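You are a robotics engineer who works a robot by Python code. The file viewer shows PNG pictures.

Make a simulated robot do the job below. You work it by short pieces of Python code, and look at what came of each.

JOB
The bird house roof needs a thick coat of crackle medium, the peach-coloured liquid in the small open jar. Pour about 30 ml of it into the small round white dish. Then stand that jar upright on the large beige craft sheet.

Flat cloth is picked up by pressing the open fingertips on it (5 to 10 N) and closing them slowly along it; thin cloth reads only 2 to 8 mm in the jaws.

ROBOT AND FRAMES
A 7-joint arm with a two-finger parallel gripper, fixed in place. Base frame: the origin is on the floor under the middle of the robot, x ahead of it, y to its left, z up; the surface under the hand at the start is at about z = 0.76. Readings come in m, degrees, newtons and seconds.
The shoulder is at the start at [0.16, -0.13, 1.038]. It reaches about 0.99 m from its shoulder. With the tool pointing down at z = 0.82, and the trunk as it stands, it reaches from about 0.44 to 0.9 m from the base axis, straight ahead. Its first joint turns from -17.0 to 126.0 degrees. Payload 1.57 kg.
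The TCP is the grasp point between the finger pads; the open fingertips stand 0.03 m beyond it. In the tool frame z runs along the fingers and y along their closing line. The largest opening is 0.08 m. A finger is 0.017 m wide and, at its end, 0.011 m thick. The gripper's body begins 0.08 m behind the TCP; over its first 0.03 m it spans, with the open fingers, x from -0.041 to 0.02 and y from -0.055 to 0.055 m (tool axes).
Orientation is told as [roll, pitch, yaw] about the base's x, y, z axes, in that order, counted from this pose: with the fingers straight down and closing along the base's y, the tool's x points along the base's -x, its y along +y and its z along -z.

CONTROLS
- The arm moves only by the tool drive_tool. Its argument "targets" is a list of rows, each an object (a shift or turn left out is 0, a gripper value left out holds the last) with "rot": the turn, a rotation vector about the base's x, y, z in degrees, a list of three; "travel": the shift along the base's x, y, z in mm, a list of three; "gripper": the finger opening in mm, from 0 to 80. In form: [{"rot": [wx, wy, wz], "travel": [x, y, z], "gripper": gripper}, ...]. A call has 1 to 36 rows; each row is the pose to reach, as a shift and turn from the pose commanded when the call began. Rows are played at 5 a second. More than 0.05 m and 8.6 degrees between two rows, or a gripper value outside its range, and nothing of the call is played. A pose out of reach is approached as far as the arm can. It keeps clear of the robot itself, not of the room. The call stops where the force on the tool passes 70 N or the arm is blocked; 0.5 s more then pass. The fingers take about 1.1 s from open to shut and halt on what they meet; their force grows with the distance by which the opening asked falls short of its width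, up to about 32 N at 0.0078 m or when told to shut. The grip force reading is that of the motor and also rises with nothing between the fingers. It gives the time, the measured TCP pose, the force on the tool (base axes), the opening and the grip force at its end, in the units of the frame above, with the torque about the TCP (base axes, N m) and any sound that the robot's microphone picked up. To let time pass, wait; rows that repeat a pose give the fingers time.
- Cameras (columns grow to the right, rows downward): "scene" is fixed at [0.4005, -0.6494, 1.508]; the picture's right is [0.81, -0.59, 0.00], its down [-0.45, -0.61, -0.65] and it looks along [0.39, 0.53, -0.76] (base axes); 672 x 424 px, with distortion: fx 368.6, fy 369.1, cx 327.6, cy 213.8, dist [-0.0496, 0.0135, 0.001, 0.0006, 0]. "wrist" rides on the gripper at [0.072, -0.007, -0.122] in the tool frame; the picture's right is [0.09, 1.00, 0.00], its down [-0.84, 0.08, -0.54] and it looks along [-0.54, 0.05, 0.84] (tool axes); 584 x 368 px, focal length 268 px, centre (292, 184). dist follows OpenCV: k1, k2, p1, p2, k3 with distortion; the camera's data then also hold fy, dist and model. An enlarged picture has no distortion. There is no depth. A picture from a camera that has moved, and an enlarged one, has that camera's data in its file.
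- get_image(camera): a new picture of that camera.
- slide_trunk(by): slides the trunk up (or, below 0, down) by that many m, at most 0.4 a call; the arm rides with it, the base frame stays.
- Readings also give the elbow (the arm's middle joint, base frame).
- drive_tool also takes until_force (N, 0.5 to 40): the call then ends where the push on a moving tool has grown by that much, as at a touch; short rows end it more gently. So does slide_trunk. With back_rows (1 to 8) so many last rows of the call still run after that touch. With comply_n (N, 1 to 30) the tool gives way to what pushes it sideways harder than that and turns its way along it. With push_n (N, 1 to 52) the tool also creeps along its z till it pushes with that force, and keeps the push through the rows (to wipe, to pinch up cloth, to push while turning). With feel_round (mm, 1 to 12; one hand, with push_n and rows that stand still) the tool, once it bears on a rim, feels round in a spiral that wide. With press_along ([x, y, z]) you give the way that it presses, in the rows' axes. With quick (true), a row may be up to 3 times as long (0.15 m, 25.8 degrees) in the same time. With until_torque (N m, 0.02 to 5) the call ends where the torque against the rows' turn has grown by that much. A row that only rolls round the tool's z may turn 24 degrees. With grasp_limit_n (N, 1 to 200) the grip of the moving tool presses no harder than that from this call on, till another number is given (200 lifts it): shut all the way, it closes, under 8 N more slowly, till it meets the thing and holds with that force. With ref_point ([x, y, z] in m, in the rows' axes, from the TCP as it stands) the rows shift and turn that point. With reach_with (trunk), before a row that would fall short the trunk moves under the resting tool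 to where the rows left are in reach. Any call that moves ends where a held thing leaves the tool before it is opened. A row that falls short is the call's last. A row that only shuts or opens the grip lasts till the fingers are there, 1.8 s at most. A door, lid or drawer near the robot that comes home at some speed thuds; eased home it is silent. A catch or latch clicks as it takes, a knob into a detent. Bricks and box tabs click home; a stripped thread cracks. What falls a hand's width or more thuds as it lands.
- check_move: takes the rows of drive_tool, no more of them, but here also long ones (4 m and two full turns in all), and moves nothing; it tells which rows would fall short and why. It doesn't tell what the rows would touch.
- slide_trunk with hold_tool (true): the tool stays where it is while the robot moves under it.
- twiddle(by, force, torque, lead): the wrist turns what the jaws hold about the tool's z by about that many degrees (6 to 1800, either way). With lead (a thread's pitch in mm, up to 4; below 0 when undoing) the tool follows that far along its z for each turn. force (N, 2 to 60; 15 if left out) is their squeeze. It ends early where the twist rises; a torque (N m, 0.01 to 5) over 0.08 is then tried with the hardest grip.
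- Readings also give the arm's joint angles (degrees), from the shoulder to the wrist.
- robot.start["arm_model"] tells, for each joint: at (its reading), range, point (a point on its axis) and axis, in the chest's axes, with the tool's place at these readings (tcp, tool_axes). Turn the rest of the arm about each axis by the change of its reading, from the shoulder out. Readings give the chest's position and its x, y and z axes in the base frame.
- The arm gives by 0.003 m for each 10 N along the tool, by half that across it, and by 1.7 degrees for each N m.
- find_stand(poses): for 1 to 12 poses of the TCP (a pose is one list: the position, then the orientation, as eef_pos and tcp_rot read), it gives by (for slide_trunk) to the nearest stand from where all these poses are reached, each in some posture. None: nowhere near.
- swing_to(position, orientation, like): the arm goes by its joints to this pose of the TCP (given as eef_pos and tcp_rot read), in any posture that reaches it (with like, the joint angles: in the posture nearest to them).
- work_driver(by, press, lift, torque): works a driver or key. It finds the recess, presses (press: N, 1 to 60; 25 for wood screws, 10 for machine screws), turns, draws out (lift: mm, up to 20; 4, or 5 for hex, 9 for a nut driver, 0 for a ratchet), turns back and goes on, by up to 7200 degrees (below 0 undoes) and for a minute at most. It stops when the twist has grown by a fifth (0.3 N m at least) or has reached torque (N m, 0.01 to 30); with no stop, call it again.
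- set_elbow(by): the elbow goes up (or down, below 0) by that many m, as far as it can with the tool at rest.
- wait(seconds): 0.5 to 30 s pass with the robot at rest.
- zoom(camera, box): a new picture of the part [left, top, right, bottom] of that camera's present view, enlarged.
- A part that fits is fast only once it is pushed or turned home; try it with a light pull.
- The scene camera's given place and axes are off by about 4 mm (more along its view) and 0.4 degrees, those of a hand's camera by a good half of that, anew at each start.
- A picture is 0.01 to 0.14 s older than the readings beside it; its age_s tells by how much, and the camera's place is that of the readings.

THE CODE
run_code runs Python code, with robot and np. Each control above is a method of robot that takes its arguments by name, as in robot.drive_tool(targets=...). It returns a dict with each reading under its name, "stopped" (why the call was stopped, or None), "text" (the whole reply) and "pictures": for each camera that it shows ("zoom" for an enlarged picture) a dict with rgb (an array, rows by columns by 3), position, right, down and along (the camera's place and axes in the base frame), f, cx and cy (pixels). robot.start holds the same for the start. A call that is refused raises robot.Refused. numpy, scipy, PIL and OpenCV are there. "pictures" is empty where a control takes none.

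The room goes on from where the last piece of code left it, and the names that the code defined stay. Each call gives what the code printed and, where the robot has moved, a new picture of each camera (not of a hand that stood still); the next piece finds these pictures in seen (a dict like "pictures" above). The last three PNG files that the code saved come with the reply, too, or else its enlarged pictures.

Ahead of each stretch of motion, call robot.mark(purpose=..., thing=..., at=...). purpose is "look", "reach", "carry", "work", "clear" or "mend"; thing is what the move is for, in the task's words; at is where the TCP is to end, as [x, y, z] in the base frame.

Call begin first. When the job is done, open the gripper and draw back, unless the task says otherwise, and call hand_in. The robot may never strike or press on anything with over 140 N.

Request:
begin()

```text
The code runs in /workdir/runs/start0.
time: 0.0
eef_pos: [0.7085, -0.0344, 1.0603]
tcp_rot: [0.0, 0.0, -0.1]
contact_force: [-0.6, -0.2, 0.0]
wrist_torque: [-0.03, -0.02, 0.0]
opening: 0.0801
grasp_force: 0.1
joint angles: [-11.5, 25.8, -2.4, 86.0, 1.1, 68.2, 8.9]
elbow: [0.3698, -0.0893, 1.3827]
trunk travel left (down, up): [-0.613, 0.177]
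chest position: [0.1615, 0.0005, 1.0372]
chest axes: [[1.0, 0.0002, -0.0006], [-0.0002, 1.0, -0.0003], [0.0006, 0.0003, 1.0]]
at 0 s; pictures: scene, wrist
```

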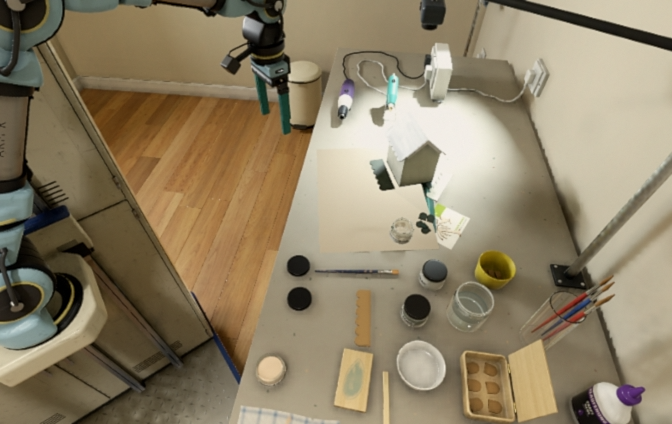

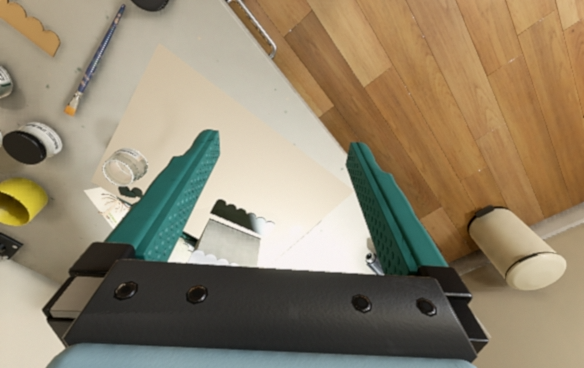

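```python
print(robot.start.keys())
print(robot.start['arm_model'])
for c,p in robot.start['pictures'].items():
    print(c,{k:v for k,v in p.items() if k!='rgb'})
from PIL import Image
Z={}
for n,b in [('jar',[230,335,330,405]),('dish',[370,330,470,400]),('all',[220,130,560,424])]:
    r=robot.zoom(camera='scene',box=b)
    Z[n]=r['pictures']['zoom']
    print({k:v for k,v in Z[n].items() if k!='rgb'},Z[n]['rgb'].shape)
    Image.fromarray(Z[n]['rgb']).save(n+'.png')
```

```text
dict_keys(['stopped', 'text', 'time', 'eef_pos', 'tcp_rot', 'contact_force', 'wrist_torque', 'opening', 'grasp_force', 'joint angles', 'elbow', 'trunk travel left (down, up)', 'chest position', 'chest axes', 'pictures', 'arm_model'])
{'at': [-11.46, 25.84, -2.38, 86.01, 1.1, 68.17, 8.91], 'range': [[-15.0, 124.0], [-18.0, 155.0], [-147.0, 147.0], [2.0, 147.0], [-164.0, 164.0], [-115.0, 115.0], [-172.0, 172.0]], 'point': [[-0.0005, -0.1303, -0.0996], [-0.0006, -0.1303, 0.0004], [0.051, -0.1199, 0.1092], [0.206, -0.0901, 0.3461], [0.3251, -0.0707, 0.3399], [0.5479, -0.0358, 0.2498], [0.5479, -0.0358, 0.1798]], 'axis': [[0.0006, 0.0003, -1.0], [-0.1987, 0.9801, 0.0002], [0.4266, 0.0863, 0.9003], [-0.1619, 0.9866, -0.0179], [0.9174, 0.1438, -0.3711], [-0.1549, 0.9879, -0.0001], [0.0007, 0.0, -1.0]], 'slides': [False, False, False, False, False, False, False], 'tcp': [0.548, -0.0358, 0.0248], 'tool_axes': [[-1.0, 0.0, -0.0007], [0.0, 1.0, 0.0], [0.0007, 0.0, -1.0]]}
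scene {'position': array([ 0.4005, -0.6494,  1.508 ]), 'right': array([ 0.8066, -0.5911,  0.    ]), 'down': array([-0.4485, -0.612 , -0.6514]), 'along': array([ 0.385 ,  0.5254, -0.7587]), 'f': 368.6, 'cx': 327.6, 'cy': 213.8, 'fy': 369.1, 'dist': array([-0.0496,  0.0135,  0.001 ,  0.0006,  0.    ]), 'model': 'radial', 'age_s': 0.086}
wrist {'position': array([ 0.6369, -0.0423,  1.1836]), 'right': array([-0.0924,  0.9957, -0.0015]), 'down': array([0.837 , 0.0785, 0.5415]), 'along': array([ 0.5394,  0.0488, -0.8407]), 'f': 268.0, 'cx': 292.0, 'cy': 184.0, 'age_s': 0.019}
{'position': array([ 0.4005, -0.6494,  1.508 ]), 'right': array([ 0.8066, -0.5911,  0.    ]), 'down': array([-0.4485, -0.612 , -0.6514]), 'along': array([ 0.385 ,  0.5254, -0.7587]), 'f': 2157.8, 'cx': 619.0, 'cy': -711.6, 'age_s': 0.086} (422, 672, 3)
{'position': array([ 0.4005, -0.6494,  1.508 ]), 'right': array([ 0.8066, -0.5911,  0.    ]), 'down': array([-0.4485, -0.612 , -0.6514]), 'along': array([ 0.385 ,  0.5254, -0.7587]), 'f': 2150.2, 'cx': -210.5, 'cy': -680.0, 'age_s': 0.086} (422, 672, 3)
{'position': array([ 0.4005, -0.6494,  1.508 ]), 'right': array([ 0.8066, -0.5911,  0.    ]), 'down': array([-0.4485, -0.612 , -0.6514]), 'along': array([ 0.385 ,  0.5254, -0.7587]), 'f': 516.9, 'cx': 245.3, 'cy': 119.9, 'age_s': 0.086} (422, 672, 3)
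at 0 s; pictures: jar.png, dish.png, all.png
```

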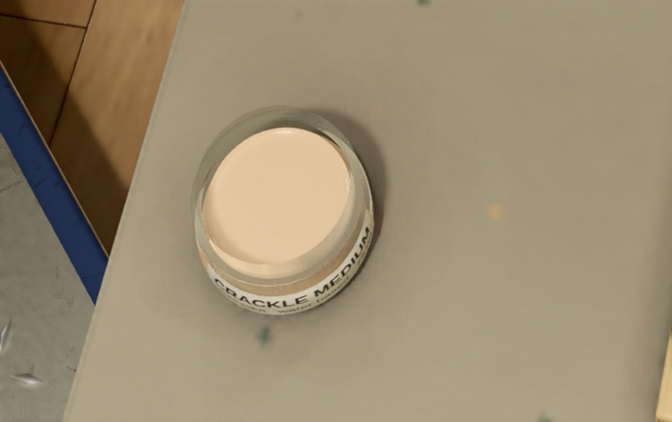

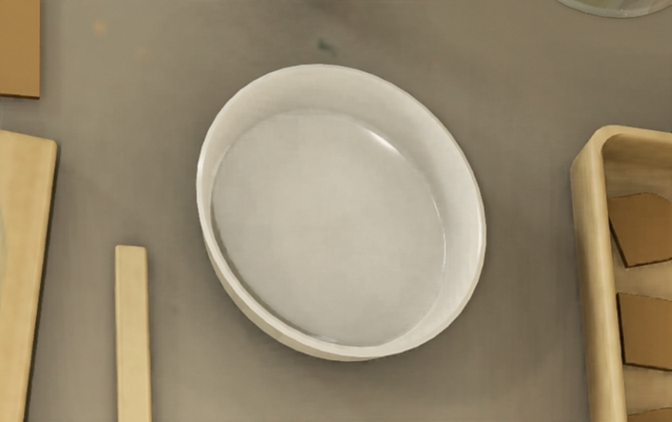

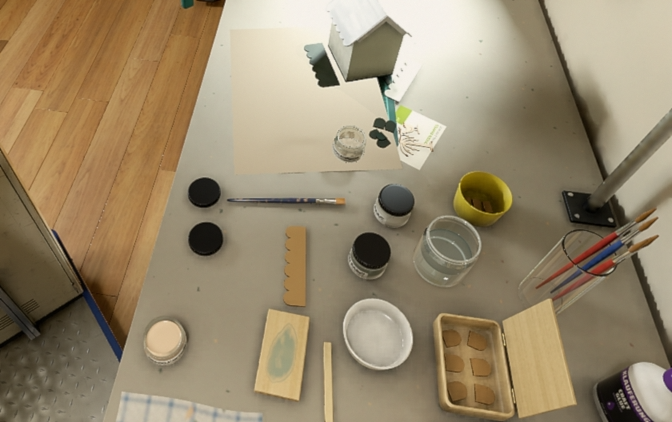

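```python
import cv2
from scipy.spatial.transform import Rotation as Rot
def ray(p,u,v):
    if 'dist' in p and p['dist'] is not None:
        K=np.array([[p['f'],0,p['cx']],[0,p.get('fy',p['f']),p['cy']],[0,0,1]])
        x,y=cv2.undistortPoints(np.array([[[u,v]]],float),K,np.array(p['dist']))[0,0]
    else:
        x=(u-p['cx'])/p['f'];y=(v-p['cy'])/p['f']
    d=x*np.array(p['right'])+y*np.array(p['down'])+np.array(p['along'])
    return d/np.linalg.norm(d)
def onz(p,u,v,z):
    d=ray(p,u,v);o=np.array(p['position']);return o+d*(z-o[2])/d[2]
def proj(p,X):
    X=np.atleast_2d(X)-np.array(p['position'])
    c=np.stack([X@np.array(p['right']),X@np.array(p['down']),X@np.array(p['along'])],1)
    if 'dist' in p and p['dist'] is not None:
        K=np.array([[p['f'],0,p['cx']],[0,p.get('fy',p['f']),p['cy']],[0,0,1]])
        return cv2.projectPoints(c,np.zeros(3),np.zeros(3),K,np.array(p['dist']))[0][:,0]
    return np.stack([c[:,0]/c[:,2]*p['f']+p['cx'],c[:,1]/c[:,2]*p['f']+p['cy']],1)
def tri(obs):
    A=np.zeros((3,3));b=np.zeros(3)
    for p,u,v in obs:
        d=ray(p,u,v);M=np.eye(3)-np.outer(d,d);A+=M;b+=M@np.array(p['position'])
    X=np.linalg.solve(A,b)
    return X,[np.round(proj(p,X)[0]-[u,v],1) for p,u,v in obs]
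np.set_printoptions(precision=4,suppress=True)
S0=robot.start['pictures']['scene'];W0=robot.start['pictures']['wrist']
for n,(u,v,z) in dict(jar=(270,368,.8),dish=(421,365,.78),s1=(318,149,.76),s2=(320,252,.76),s3=(438,249,.76),emptyjar=(402,230,.78),lid1=(298,265,.77),lid2=(299,298,.77),e1=(232,420,.76),e2=(334,50,.76),block=(354,379,.78),box=(488,386,.79),water=(471,300,.83),blackjar=(416,306,.81),towel=(290,415,.76),house=(412,160,.82)).items():
    print(n,onz(S0,u,v,z))
print(tri([(S0,318,149),(W0,354,192)]),tri([(S0,320,252),(W0,159,45)]))
for n,c,b in [('sheet','scene',[290,120,480,270]),('left','scene',[0,0,336,424]),('wz','wrist',[0,0,292,260])]:
    r=robot.zoom(camera=c,box=b)
    Z[n]=r['pictures']['zoom']
    Image.fromarray(Z[n]['rgb']).save(n+'.png')
```

```text
jar [ 0.4476 -0.4021  0.8   ]
dish [ 0.6879 -0.5636  0.78  ]
s1 [0.9148 0.1037 0.76  ]
s2 [ 0.692 -0.22   0.76 ]
s3 [ 0.9332 -0.386   0.76  ]
emptyjar [ 0.8891 -0.2989  0.78  ]
lid1 [ 0.6246 -0.2253  0.77  ]
lid2 [ 0.5791 -0.2986  0.77  ]
e1 [ 0.3458 -0.428   0.76  ]
e2 [1.363  0.6168 0.76  ]
block [ 0.567  -0.5066  0.78  ]
box [ 0.7564 -0.6671  0.79  ]
water [ 0.8435 -0.5383  0.83  ]
blackjar [ 0.7538 -0.4758  0.81  ]
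towel [ 0.4365 -0.4831  0.76  ]
house [ 1.0601 -0.1524  0.82  ]
(array([0.9135, 0.1013, 0.7626]), [array([ 0.1, -0.1]), array([ 0. , -0.2])]) (array([ 0.6917, -0.2232,  0.7652]), [array([ 0.6, -0.3]), array([ 0.2, -1.2])])
at 0 s; pictures: sheet.png, left.png, wz.png
```

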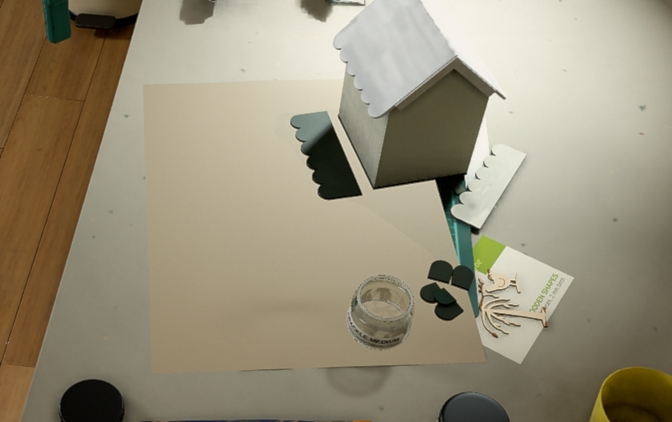

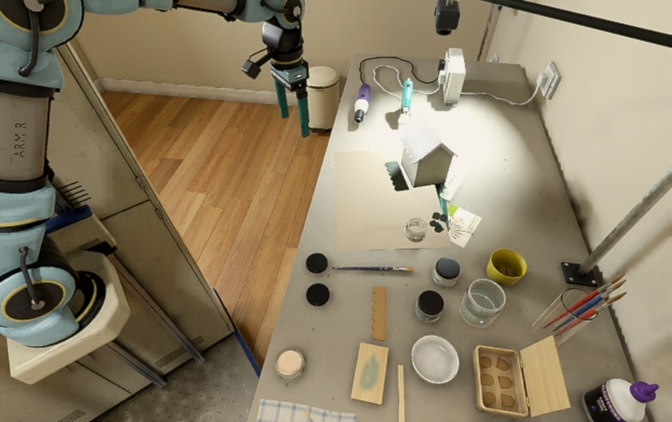

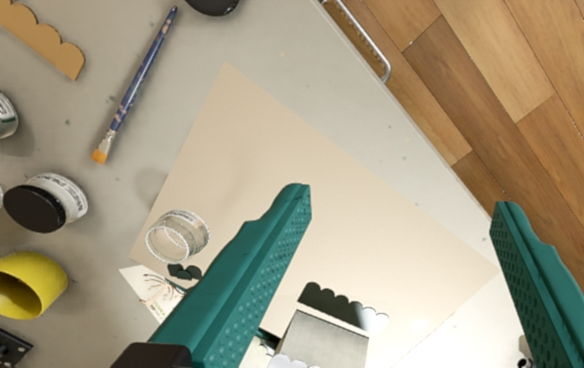

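```python
for n,c,b in [('ejs','scene',[370,210,434,250]),('ejw','wrist',[85,140,165,190]),('jar2','scene',[238,349,304,391])]:
    r=robot.zoom(camera=c,box=b)
    Z[n]=r['pictures']['zoom']
    print({k:v for k,v in Z[n].items() if k!='rgb'},Z[n]['rgb'].shape)
    Image.fromarray(Z[n]['rgb']).resize((Z[n]['rgb'].shape[1]*2,Z[n]['rgb'].shape[0]*2),Image.LANCZOS).save(n+'.png')
```

```text
{'position': array([ 0.4005, -0.6494,  1.508 ]), 'right': array([ 0.8066, -0.5911,  0.    ]), 'down': array([-0.4485, -0.612 , -0.6514]), 'along': array([ 0.385 ,  0.5254, -0.7587]), 'f': 3850.0, 'cx': -443.3, 'cy': 42.0, 'age_s': 0.086} (422, 672, 3)
{'position': array([ 0.6369, -0.0423,  1.1836]), 'right': array([-0.0924,  0.9957, -0.0015]), 'down': array([0.837 , 0.0785, 0.5415]), 'along': array([ 0.5394,  0.0488, -0.8407]), 'f': 1956.3, 'cx': 1511.1, 'cy': 322.7, 'age_s': 0.019} (368, 584, 3)
{'position': array([ 0.4005, -0.6494,  1.508 ]), 'right': array([ 0.8066, -0.5911,  0.    ]), 'down': array([-0.4485, -0.612 , -0.6514]), 'along': array([ 0.385 ,  0.5254, -0.7587]), 'f': 3589.3, 'cx': 893.8, 'cy': -1322.5, 'age_s': 0.086} (422, 672, 3)
at 0 s; pictures: ejs.png, ejw.png, jar2.png
```

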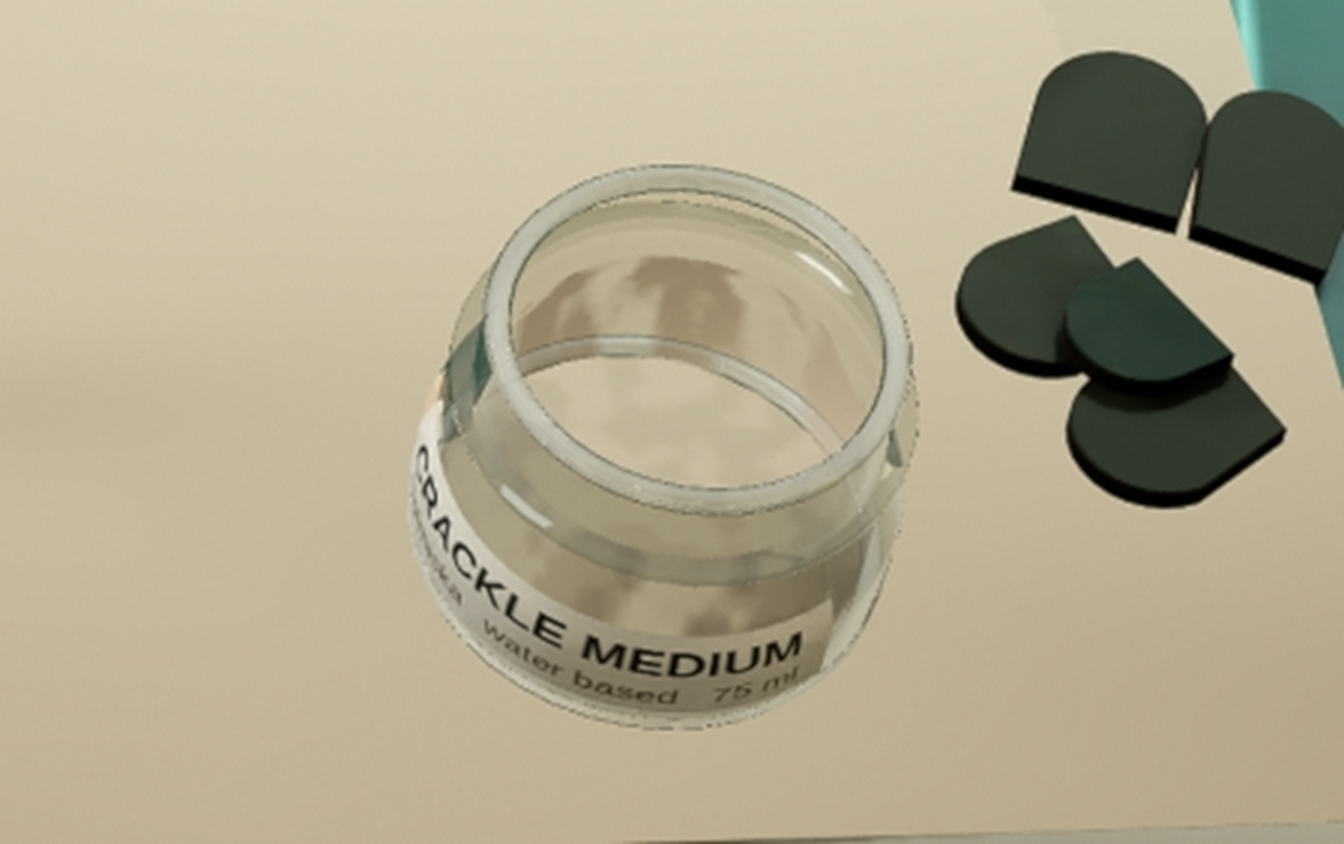

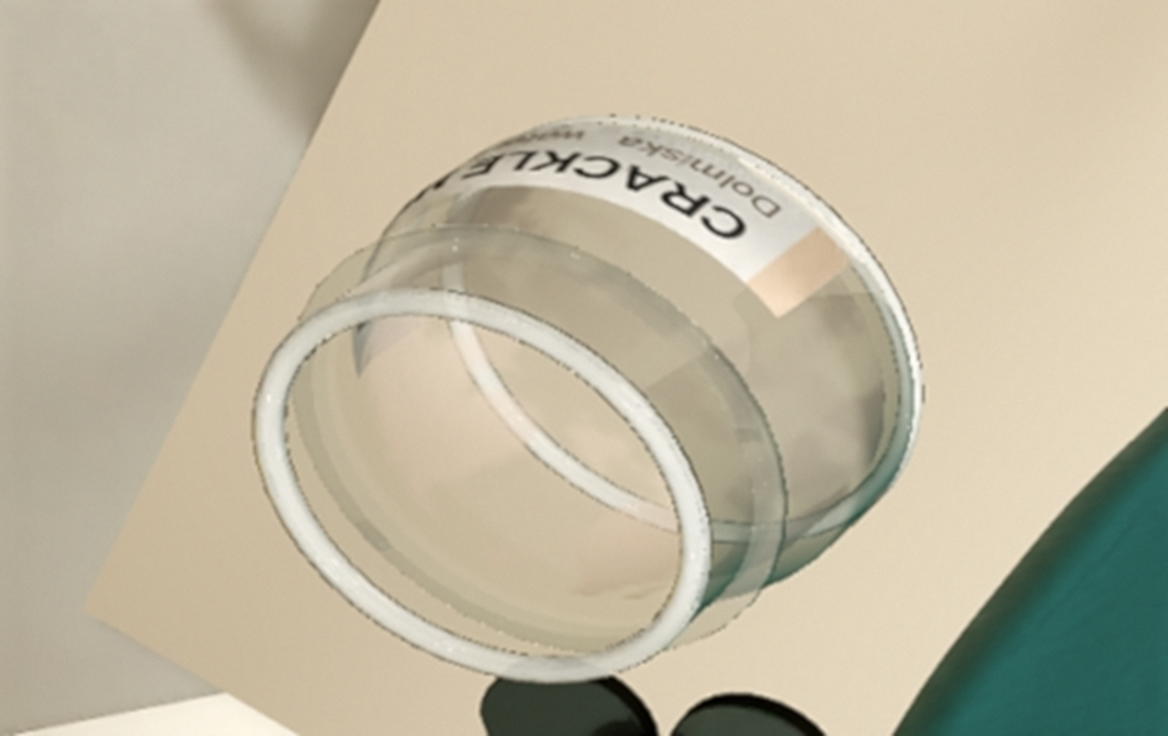

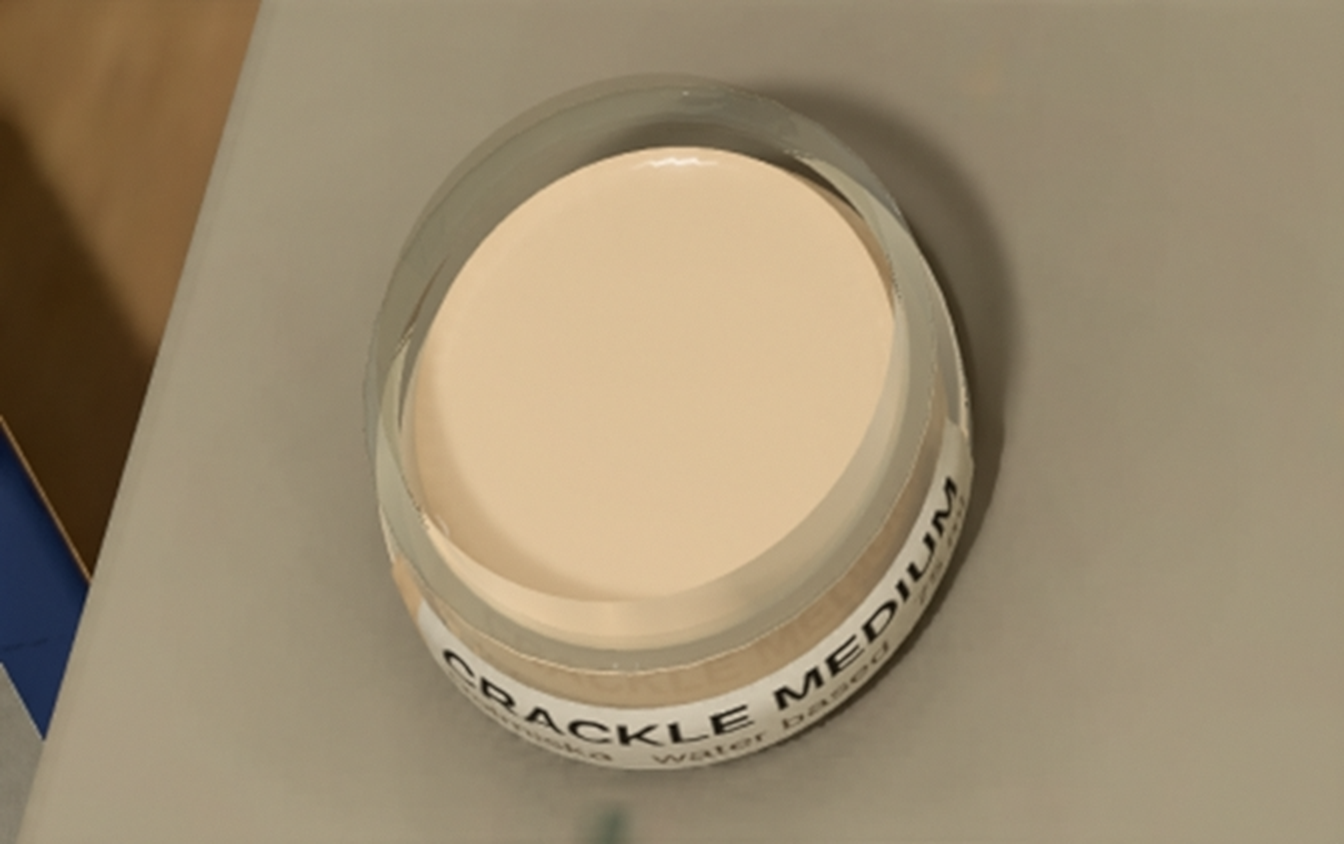

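```python
from scipy.optimize import least_squares
def circ(p,pts,z,s=1):
    P=np.array([onz(p,(u+.5)/s-.5,(v+.5)/s-.5,z)[:2] for u,v in pts])
    r=least_squares(lambda x:np.linalg.norm(P-x[:2],axis=1)-x[2],[*P.mean(0),.03])
    return r.x,np.abs(r.fun).max()
rs=[(670,165),(486,310),(722,515),(910,360),(540,215),(800,200),(560,450),(850,478)]
rsi=[(670,190),(511,320),(720,490),(886,360)]
bs=[(660,730),(408,510),(480,660),(850,655)]
ss=[(720,586),(445,410),(918,410)]
rw=[(253,420),(420,288),(710,550),(555,683),(600,352),(350,595)]
bw=[(620,115),(922,390),(830,210),(870,510)]
sw=[(460,222),(788,500),(700,333),(320,285),(730,622)]
for z in [.80,.805,.81,.815]: print('rim',z,circ(Z['ejs'],rs,z,2),circ(Z['ejw'],rw,z,2),circ(Z['ejs'],rsi,z,2))
for z in [.79,.795,.8]: print('sh',z,circ(Z['ejs'],ss,z,2),circ(Z['ejw'],sw,z,2))
for z in [.76,.765]: print('bot',z,circ(Z['ejs'],bs,z,2),circ(Z['ejw'],bw,z,2))
liq=[(680,147),(500,222),(415,400),(830,200),(905,370),(620,648),(470,580),(800,578)]
sh=[(620,675),(364,400),(941,390),(800,605),(450,600)]
bot=[(640,770),(972,470),(850,695),(480,720)]
for z in [.785,.79,.795,.8]: print('liq',z,circ(Z['jar2'],liq,z,2),circ(Z['jar2'],sh,z,2))
print(circ(Z['jar2'],bot,.762,2))
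dr=[(318,64),(197,185),(350,357),(486,240),(440,120),(240,290)]
db=[(310,110),(212,200),(446,250),(350,345)]
for z in [.765,.78,.79,.8]: print('dish',z,circ(Z['dish'],dr,z),circ(Z['dish'],db,z))
```

```text
rim 0.8 (array([ 0.8874, -0.3013,  0.0255]), np.float64(0.0010353655435881848)) (array([ 0.8889, -0.3094,  0.0254]), np.float64(0.0011326308803117288)) (array([ 0.8871, -0.3012,  0.0223]), np.float64(0.0003853350773913994))
rim 0.805 (array([ 0.884 , -0.3037,  0.0253]), np.float64(0.0010280536399449418)) (array([ 0.8856, -0.3059,  0.0251]), np.float64(0.001117867706868829)) (array([ 0.8837, -0.3036,  0.0221]), np.float64(0.0003826137843950042))
rim 0.81 (array([ 0.8806, -0.3062,  0.0251]), np.float64(0.001020741736252797)) (array([ 0.8823, -0.3024,  0.0247]), np.float64(0.001103104533440518)) (array([ 0.8803, -0.3061,  0.022 ]), np.float64(0.00037989249155055693))
rim 0.815 (array([ 0.8771, -0.3086,  0.0249]), np.float64(0.0010134298328136858)) (array([ 0.879 , -0.299 ,  0.0244]), np.float64(0.001088341359828028)) (array([ 0.8768, -0.3086,  0.0218]), np.float64(0.0003771711984784168))
sh 0.79 (array([ 0.8859, -0.3015,  0.0281]), np.float64(2.066749549278768e-14)) (array([ 0.8887, -0.3087,  0.0279]), np.float64(0.0008509402812480749))
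sh 0.795 (array([ 0.8826, -0.3039,  0.0279]), np.float64(2.0546064849469303e-14)) (array([ 0.8855, -0.3053,  0.0275]), np.float64(0.0008401305731169859))
sh 0.8 (array([ 0.8792, -0.3063,  0.0277]), np.float64(2.043851199395874e-14)) (array([ 0.8823, -0.3019,  0.0272]), np.float64(0.0008293208651228845))
bot 0.76 (array([ 0.8872, -0.3005,  0.0285]), np.float64(1.5112780848102608e-05)) (array([ 0.8907, -0.3093,  0.03  ]), np.float64(0.0002738432720214533))
bot 0.765 (array([ 0.8839, -0.3029,  0.0284]), np.float64(1.5011759597064606e-05)) (array([ 0.8877, -0.3061,  0.0297]), np.float64(0.00027061093892888355))
liq 0.785 (array([ 0.4483, -0.3979,  0.0236]), np.float64(0.00045976397387371623)) (array([ 0.4493, -0.3955,  0.0281]), np.float64(0.0005546653558024944))
liq 0.79 (array([ 0.448 , -0.3997,  0.0235]), np.float64(0.00045658441640484757)) (array([ 0.449 , -0.3973,  0.0279]), np.float64(0.0005508294960572153))
liq 0.795 (array([ 0.4477, -0.4014,  0.0233]), np.float64(0.00045340485896304406)) (array([ 0.4487, -0.399 ,  0.0277]), np.float64(0.0005469936360993632))
liq 0.8 (array([ 0.4473, -0.4031,  0.0232]), np.float64(0.0004502253015540268)) (array([ 0.4483, -0.4008,  0.0275]), np.float64(0.0005431577762523461))
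(array([ 0.4482, -0.3959,  0.0301]), np.float64(0.00017966001116863015))
dish 0.765 (array([ 0.6957, -0.561 ,  0.0478]), np.float64(0.0008746584863809914)) (array([ 0.6874, -0.5629,  0.0384]), np.float64(0.00031920002656767726))
dish 0.78 (array([ 0.6897, -0.5628,  0.0468]), np.float64(0.0008570005093016184)) (array([ 0.6816, -0.5647,  0.0376]), np.float64(0.0003127558805232841))
dish 0.79 (array([ 0.6857, -0.564 ,  0.0462]), np.float64(0.0008452285245730135)) (array([ 0.6777, -0.5658,  0.0371]), np.float64(0.00030845978315091616))
dish 0.8 (array([ 0.6818, -0.5652,  0.0456]), np.float64(0.0008334565396884361)) (array([ 0.6739, -0.567 ,  0.0366]), np.float64(0.0003041636857440827))
at 0 s; pictures: none, as the robot has not moved
```

```python
R0=Rot.from_matrix(np.diag([-1.,1,-1]))
def ori(r,p,y): return Rot.from_euler('xyz',[r,p,y],degrees=True)*R0
cmd={'p':np.array(robot.start['eef_pos'],float),'R':ori(*robot.start['tcp_rot'])}
def rows_of(poses,grip=None):
    rows=[]
    for i,(p,R) in enumerate(poses):
        row={'travel':[float(x) for x in (np.array(p)-cmd['p'])*1000],'rot':[float(x) for x in (R*cmd['R'].inv()).as_rotvec(degrees=True)]}
        if grip is not None: row['gripper']=float(grip[i] if hasattr(grip,'__len__') else grip)
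        rows.append(row)
    return rows
def ease(n): 
    t=np.arange(1,n+1)/n; return (1-np.cos(np.pi*t))/2
def seg(p0,Ra,p1,Rb,n):
    w=(Rb*Ra.inv()).as_rotvec()
    return [(np.array(p0)+(np.array(p1)-p0)*s,Rot.from_rotvec(w*s)*Ra) for s in ease(n)]
def play(poses,grip=None,**k):
    r=robot.drive_tool(targets=rows_of(poses,grip),**k)
    if r['stopped'] is None: cmd['p'],cmd['R']=np.array(poses[-1][0]),poses[-1][1]
    else: cmd['p'],cmd['R']=np.array(r['eef_pos']),ori(*r['tcp_rot'])
    print(r['text']); return r
YAW=70;LEAN=40
Rg=ori(0,LEAN,YAW); zt=Rg.apply([0,0,1])
J=np.array([.4485,-.398,.762])
G=J+[0,0,.021]-.015*zt
PRE=G-.085*zt
print(G,PRE,zt)
test=[(PRE,Rg),(G,Rg),(G+[0,0,.07],Rg),([.705,-.515,.86],Rg),([.70,-.527,.845],ori(0,-35,YAW)),([.705,-.515,.87],Rg),([.80,-.16,.88],Rg),([.80,-.16,.795],Rg)]
print(robot.check_move(targets=rows_of(test))['text'])
print(robot.check_move(targets=rows_of(seg(cmd['p'],cmd['R'],PRE,Rg,17)))['text'])
```

```text
[ 0.4518 -0.3889  0.7945] [ 0.4705 -0.3376  0.8596] [-0.2198 -0.604  -0.766 ]
every row is in reach
every row is in reach
at 0 s; pictures: scene, wrist
```

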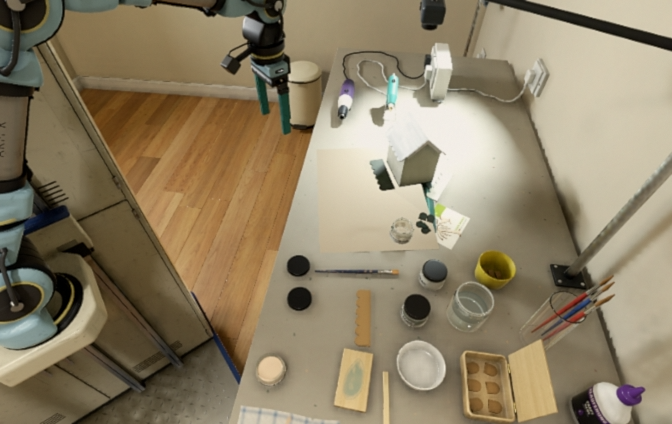

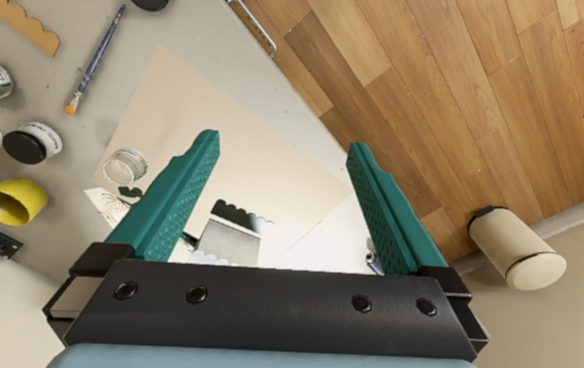

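```python
Z['dish0']=robot.zoom(camera='scene',box=[375,336,467,394])['pictures']['zoom']
robot.mark(purpose='reach',thing='small open jar of crackle medium',at=G.tolist())
r=play(seg(cmd['p'],cmd['R'],PRE,Rg,17),80)
W1=r['pictures']['wrist'] if 'wrist' in r['pictures'] else robot.get_image(camera='wrist')['pictures']['wrist']
u,v=proj(W1,J+[0,0,.025])[0];print(u,v)
def zs(n,c,b,s=2):
    Z[n]=robot.zoom(camera=c,box=[int(x) for x in b])['pictures']['zoom']
    a=Z[n]['rgb'];Image.fromarray(a).resize((a.shape[1]*s,a.shape[0]*s),Image.LANCZOS).save(n+'.png');return Z[n]
zs('jw1','wrist',[u-80,v-50,u+80,v+50]);
```

```text
time: 4.2
eef_pos: [0.4712, -0.3405, 0.8606]
tcp_rot: [0.2, 40.2, 70.1]
contact_force: [-0.5, 0.3, -0.2]
wrist_torque: [0.04, -0.01, 0.0]
opening: 0.0801
grasp_force: 0.1
joint angles: [3.6, 30.4, -9.1, 134.6, -61.9, 40.7, -24.9]
elbow: [0.3963, -0.1529, 1.364]
joints allow a turn about the tool's z of: [210.0, -150.0]
trunk travel left (down, up): [-0.613, 0.177]
chest position: [0.1614, 0.0003, 1.037]
chest axes: [[1.0, 0.0, -0.0005], [0.0, 1.0, -0.0001], [0.0005, 0.0001, 1.0]]
294.72237340267594 115.72581377571673
at 4 s; pictures: scene, wrist, jw1.png
```

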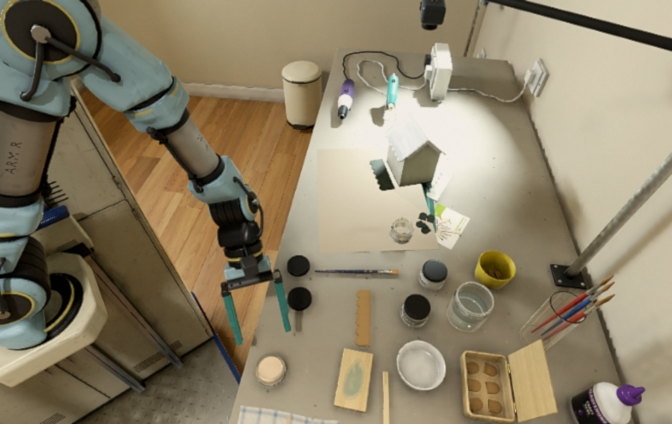

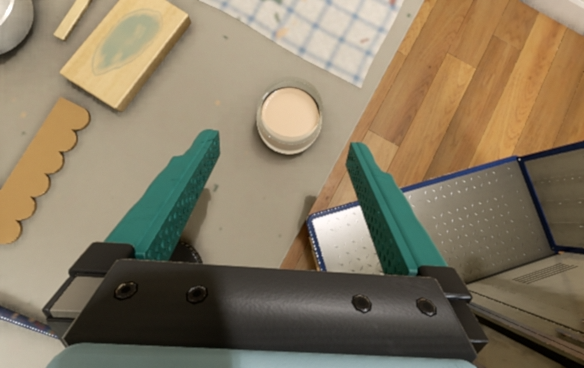

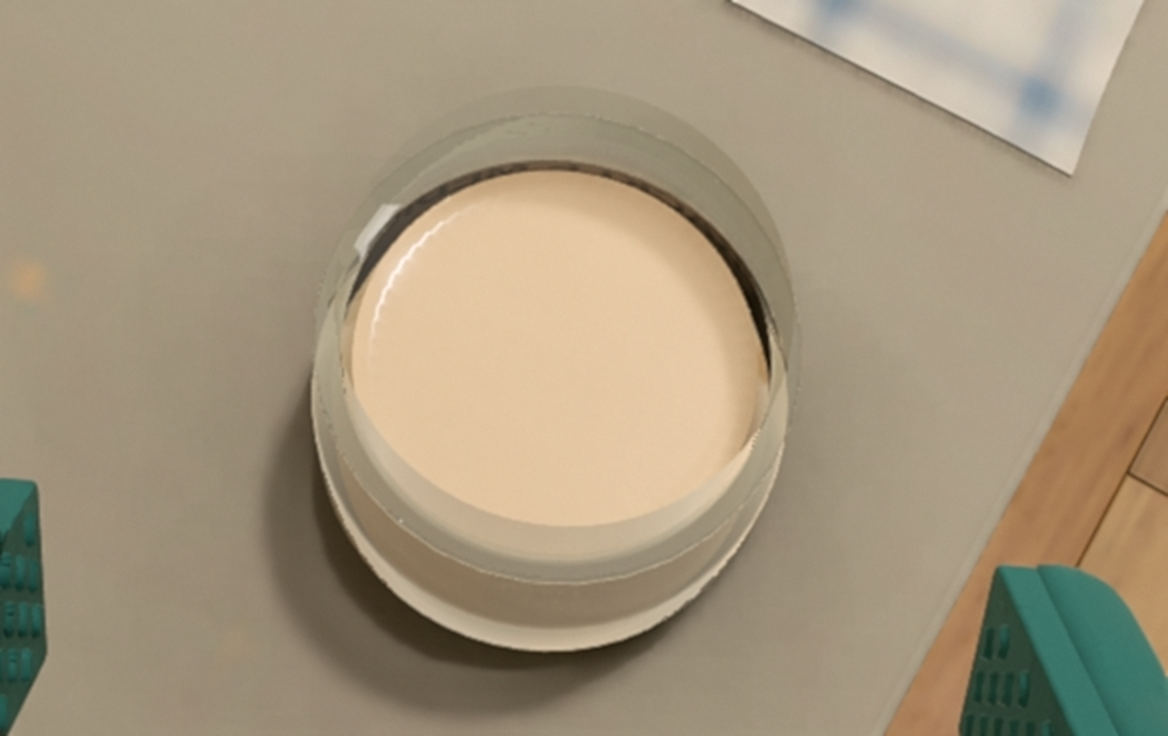

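```python
r=robot.get_image(camera='wrist');print(r['text']);W1=r['pictures']['wrist'];print(W1['position'],Z['jw1']['position'])
zs('jw2','wrist',[222,75,358,161]);
zs('fs','scene',[200,270,330,352]);
p=Z['jw1']
rim=[(560,86),(790,280),(700,135),(400,160),(335,310),(560,552)]
rimi=[(560,526),(380,432),(740,450),(450,495),(670,503)]
shw=[(560,582),(400,522),(725,522),(800,330),(316,330),(550,112)]
lq=[(550,169),(352,360),(700,235),(420,220),(765,370)]
bt=[(550,652),(345,520),(740,540),(450,625),(660,622),(312,400)]
for z in [.80,.805,.81]: print('rim',z,circ(p,rim,z,2),circ(p,rimi,z,2))
for z in [.785,.79,.795,.80]: print('sh',z,circ(p,shw,z,2),'liq',circ(p,lq,z,2))
for z in [.76,.765,.77]: print('bt',z,circ(p,bt,z,2))
print(tri([(p,1072/2,176/2),(Z['all'],122,392)]),tri([(p,27/2,277/2),(Z['jar'],496,211)]))
```

```text
taken
[ 0.4863 -0.3211  1.0006] [ 0.4863 -0.3211  1.0006]
rim 0.8 (array([ 0.4513, -0.4001,  0.0254]), np.float64(0.0008967628955808583)) (array([ 0.4513, -0.4013,  0.0244]), np.float64(5.583493932930991e-05))
rim 0.805 (array([ 0.4522, -0.3981,  0.0248]), np.float64(0.0008744108764759603)) (array([ 0.4522, -0.3993,  0.0238]), np.float64(5.4443240891221406e-05))
rim 0.81 (array([ 0.4531, -0.3961,  0.0241]), np.float64(0.000852058857265435)) (array([ 0.4531, -0.3973,  0.0232]), np.float64(5.3051542443376815e-05))
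sh 0.785 (array([ 0.4505, -0.4031,  0.0281]), np.float64(0.0001433090352795409)) liq (array([ 0.4514, -0.4004,  0.0237]), np.float64(0.00041981542692386825))
sh 0.79 (array([ 0.4513, -0.4012,  0.0275]), np.float64(0.0001399855417193764)) liq (array([ 0.4522, -0.3986,  0.0232]), np.float64(0.00041007944824570514))
sh 0.795 (array([ 0.4521, -0.3993,  0.0268]), np.float64(0.00013666204818952102)) liq (array([ 0.453 , -0.3967,  0.0226]), np.float64(0.0004003434696873247))
sh 0.8 (array([ 0.453 , -0.3974,  0.0262]), np.float64(0.00013333855463220842)) liq (array([ 0.4538, -0.3949,  0.0221]), np.float64(0.0003906074910656407))
bt 0.76 (array([ 0.451 , -0.4028,  0.0293]), np.float64(0.0007410393639236575))
bt 0.765 (array([ 0.4517, -0.4011,  0.0287]), np.float64(0.0007256395427039861))
bt 0.77 (array([ 0.4525, -0.3994,  0.0281]), np.float64(0.0007102397215146099))
(array([ 0.3726, -0.4169,  0.7603]), [array([7.3, 1.3]), array([ 1.5, -0. ])]) (array([ 0.5077, -0.436 ,  0.7637]), [array([ 5.9, -0.8]), array([ 3.7, -2.5])])
at 4 s; pictures: jw2.png, fs.png
```

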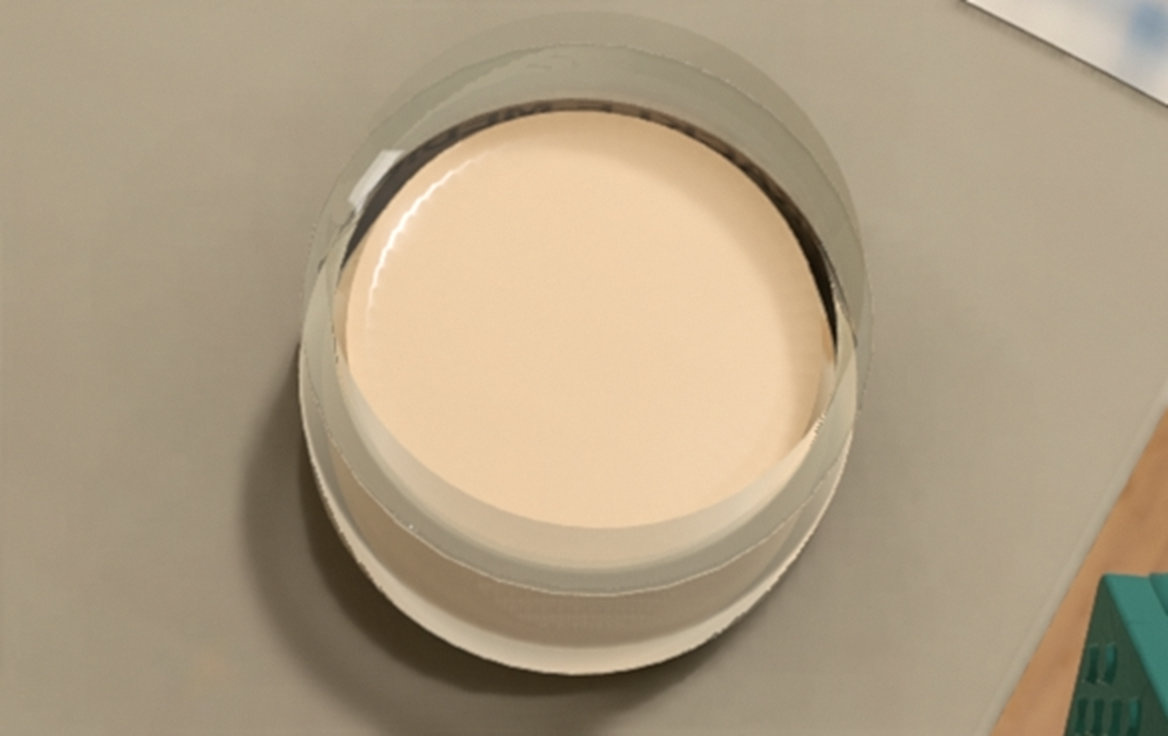

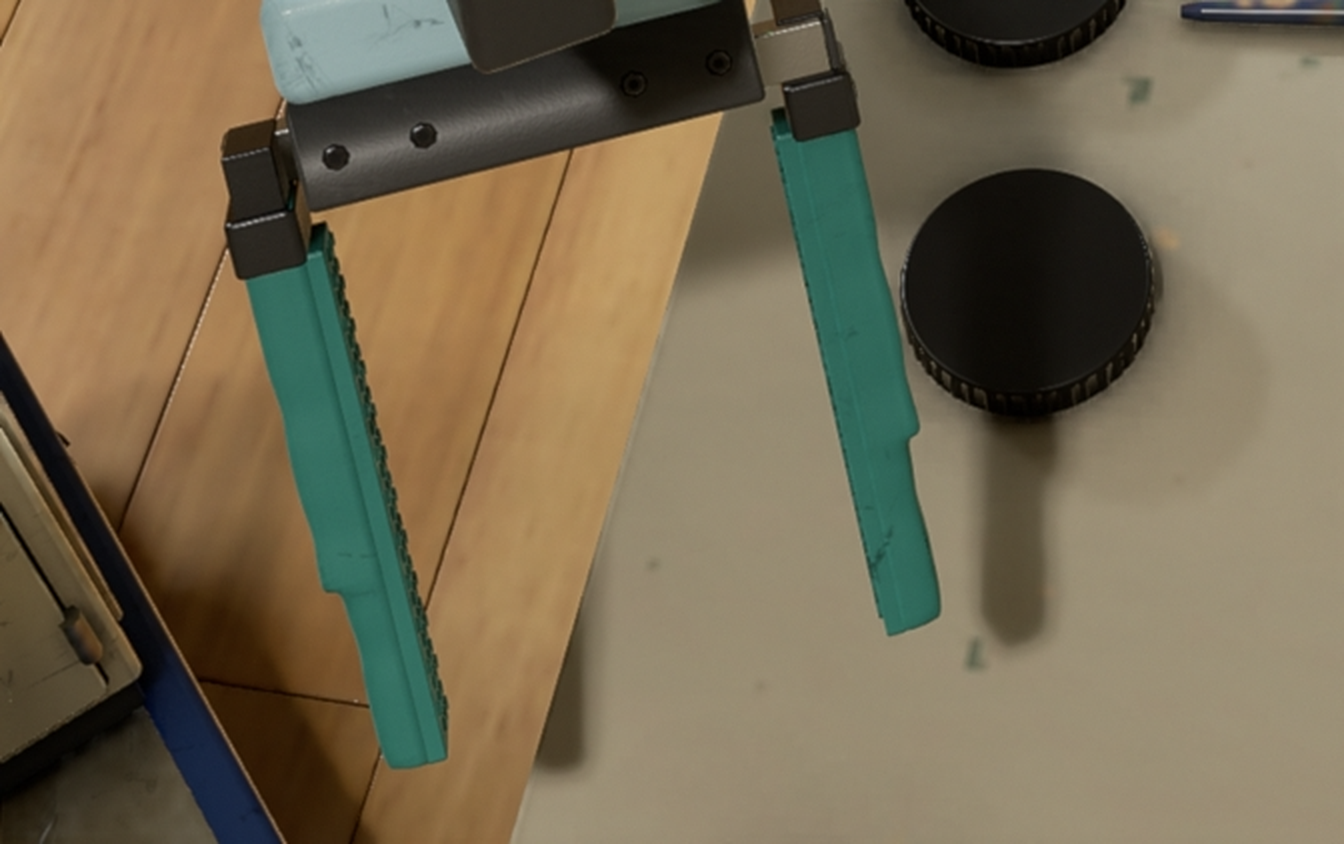

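```python
pm=np.array([0.4712,-0.3405,0.8606]);Rm=ori(.2,40.2,70.1)
for sx in [.0085,.005,-.005,-.0085]:
    T=pm+Rm.apply([[sx,-.04,.03],[sx,.04,.03]])
    print(sx,proj(Z['jw1'],T)*2,proj(Z['fs'],T)*2)
def intool(p,u,v,zt_,pm,Rm):
    o=Rm.inv().apply(p['position']-pm);d=Rm.inv().apply(ray(p,u,v));return o+d*(zt_-o[2])/d[2]
print(intool(Z['jw1'],37/2,482/2,.03,pm,Rm),intool(Z['jw1'],997/2,567/2,.03,pm,Rm))
print(intool(Z['fs'],889/2,635/2,.03,pm,Rm),intool(Z['fs'],446/2,760/2,.03,pm,Rm))
```

```text
0.0085 [[ 103.0978  487.5887]
 [1060.8485  571.4341]] [[877.9378 644.7307]
 [440.5608 764.9271]]
0.005 [[ 104.6327  527.2717]
 [1051.4651  609.2403]] [[876.0036 636.1871]
 [440.7817 755.5932]]
-0.005 [[ 108.8278  635.7277]
 [1025.7936  712.6727]] [[870.5806 612.2333]
 [441.4009 729.4343]]
-0.0085 [[ 110.2331  672.0571]
 [1017.1858  747.3541]] [[868.7179 604.0055]
 [441.6135 720.4528]]
[ 0.0085 -0.0454  0.03  ] [0.0084 0.0346 0.03  ]
[ 0.006  -0.0423  0.03  ] [0.0073 0.0391 0.03  ]
at 4 s; pictures: none, as the robot has not moved
```

```python
J=np.array([.4468,-.398,.762])
G=J+[0,0,.0215]-.015*zt
Gc=G-np.array([.0003,-.0015,.0005])
robot.mark(purpose='reach',thing='small open jar of crackle medium',at=G.tolist())
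r=play(seg(cmd['p'],cmd['R'],Gc,Rg,8),80)
rG=r
zs('jw3','wrist',[190,125,380,245]);zs('js3','scene',[215,330,325,400]);
```

```text
time: 6.2
eef_pos: [0.4519, -0.3895, 0.7968]
tcp_rot: [0.2, 40.2, 70.1]
contact_force: [0.2, -0.1, 0.6]
wrist_torque: [0.03, 0.0, 0.0]
opening: 0.0801
grasp_force: 0.1
joint angles: [5.7, 41.3, -16.0, 134.6, -78.2, 30.3, -11.2]
elbow: [0.4547, -0.1718, 1.3138]
joints allow a turn about the tool's z of: [200.0, -160.0]
trunk travel left (down, up): [-0.613, 0.177]
chest position: [0.1614, 0.0002, 1.0371]
chest axes: [[1.0, 0.0, -0.0005], [0.0, 1.0, 0.0], [0.0005, 0.0, 1.0]]
at 6 s; pictures: scene, wrist, jw3.png, js3.png
```

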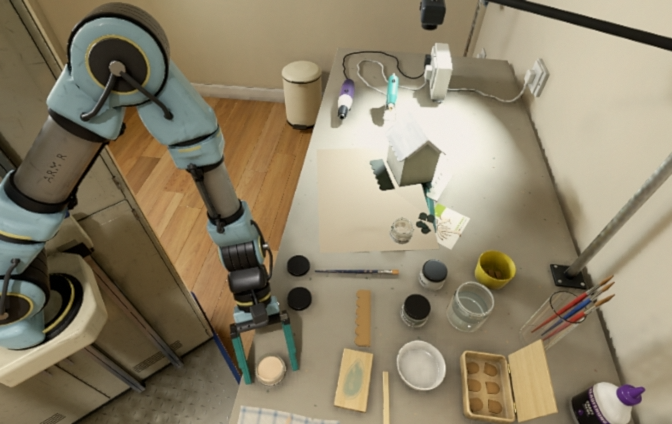

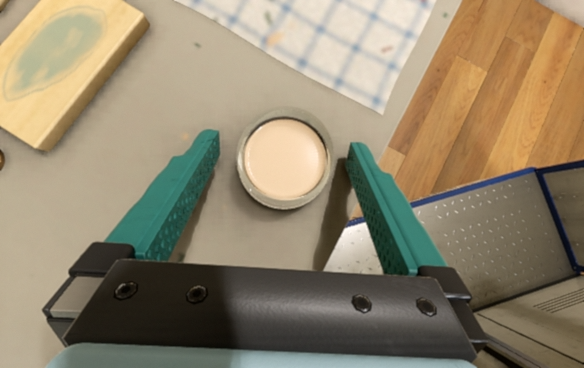

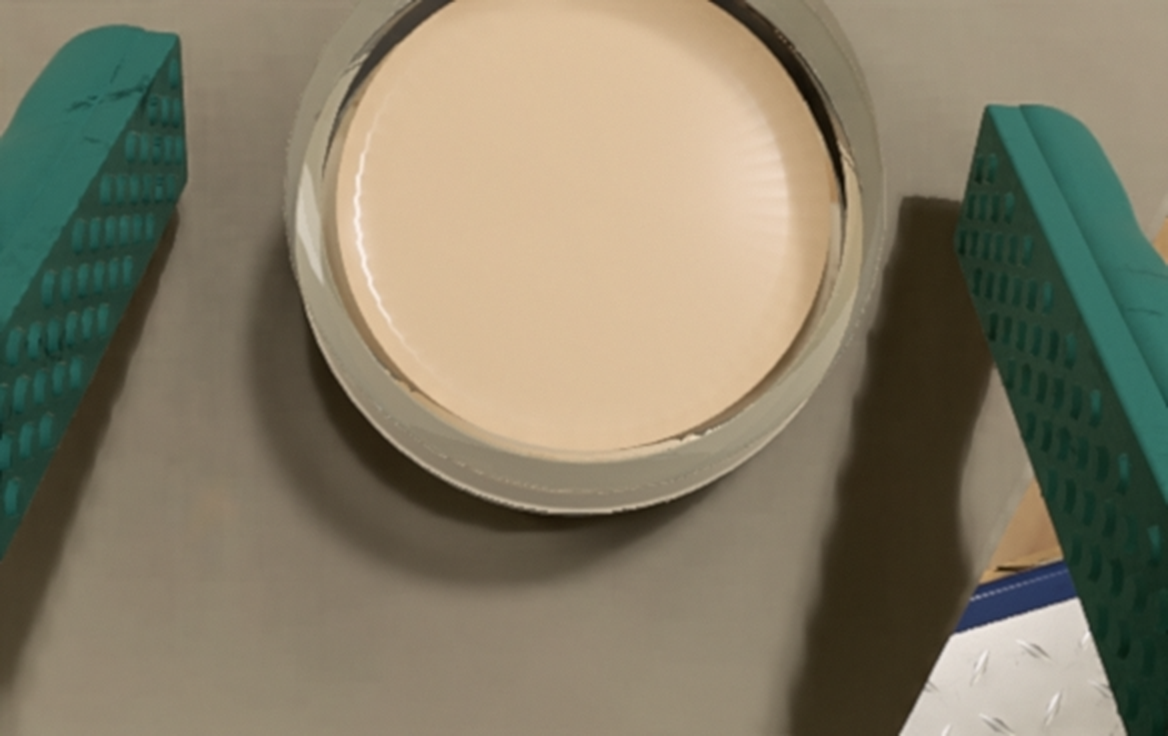

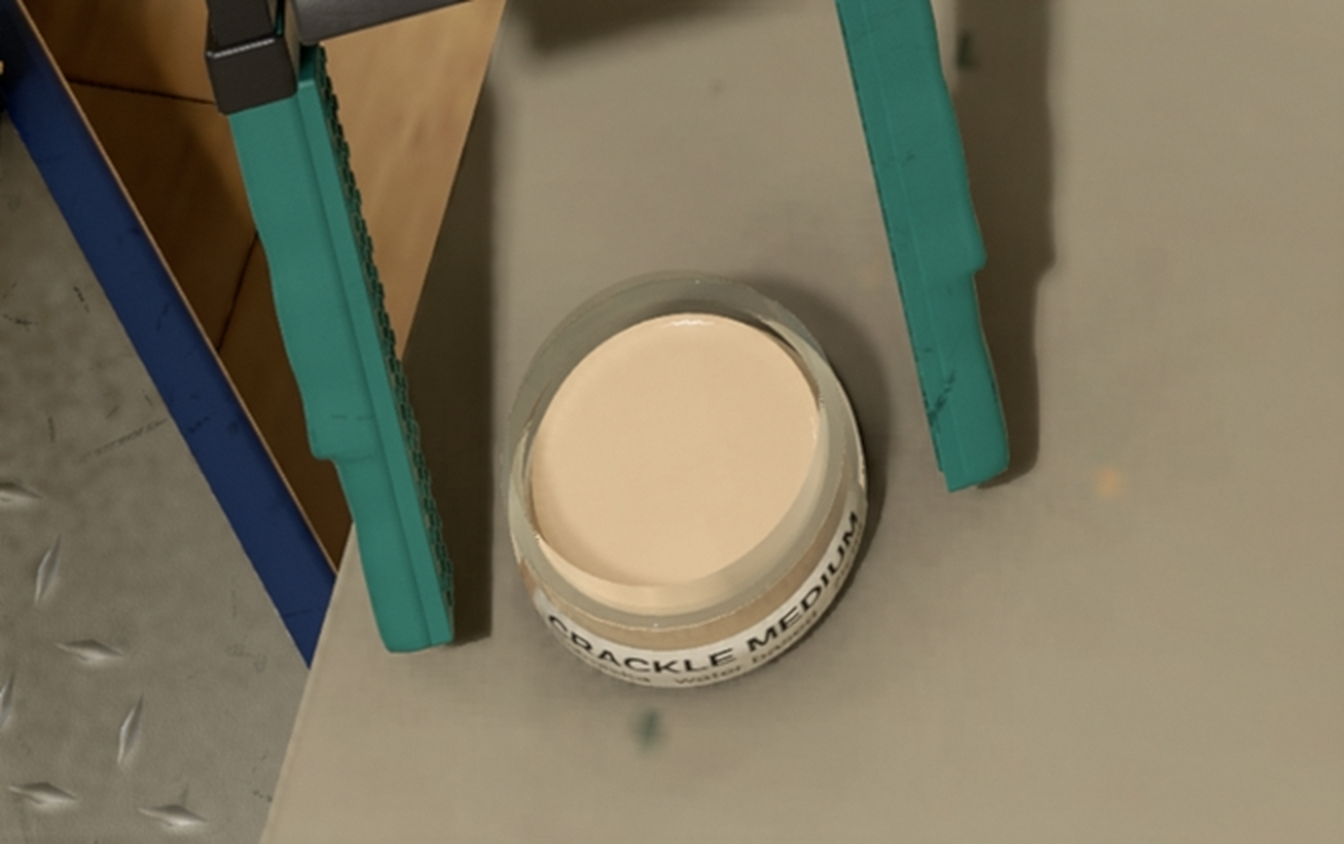

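```python
zs('jw4','wrist',[194,100,378,216],2);
p=Z['jw4'];print(p['position'])
def overlay(p,curves,name,s=2):
    a=cv2.resize(p['rgb'],None,fx=s,fy=s,interpolation=cv2.INTER_CUBIC).copy()
    cols=[(255,0,0),(0,160,0),(0,0,255),(255,0,255),(0,200,200),(0,0,0),(255,140,0)]
    for i,C in enumerate(curves):
        for u,v in (proj(p,C)+.5)*s-.5:
            if abs(u)<1e4 and abs(v)<1e4: cv2.circle(a,(int(round(u)),int(round(v))),1,cols[i%7],-1)
    Image.fromarray(a).save(name+'.png')
th=np.linspace(0,2*np.pi,90,endpoint=False)
def ring(c,r,z): return np.stack([c[0]+r*np.cos(th),c[1]+r*np.sin(th),z+0*th],1)
c=(.4518,-.4)
cur=[ring(c,.0245,.804),ring(c,.027,.793),ring(c,.0236,.786),ring(c,.0284,.767)]
overlay(p,cur,'o1');overlay(Z['jw2'],cur,'o2')
W3=seen['wrist']
print(tri([(Z['jw1'],1072/2,176/2),(W3,382.5,114.5)]),tri([(Z['jw1'],27/2,277/2),(W3,183,135)]))
```

```text
[ 0.4661 -0.3701  0.9361]
(array([ 0.3692, -0.4222,  0.7492]), [array([ 0.2, -0.2]), array([-0.1,  0.1])]) (array([ 0.51  , -0.4392,  0.7591]), [array([-2.6, -2.8]), array([1., 1.])])
at 6 s; pictures: jw4.png, o1.png, o2.png
```

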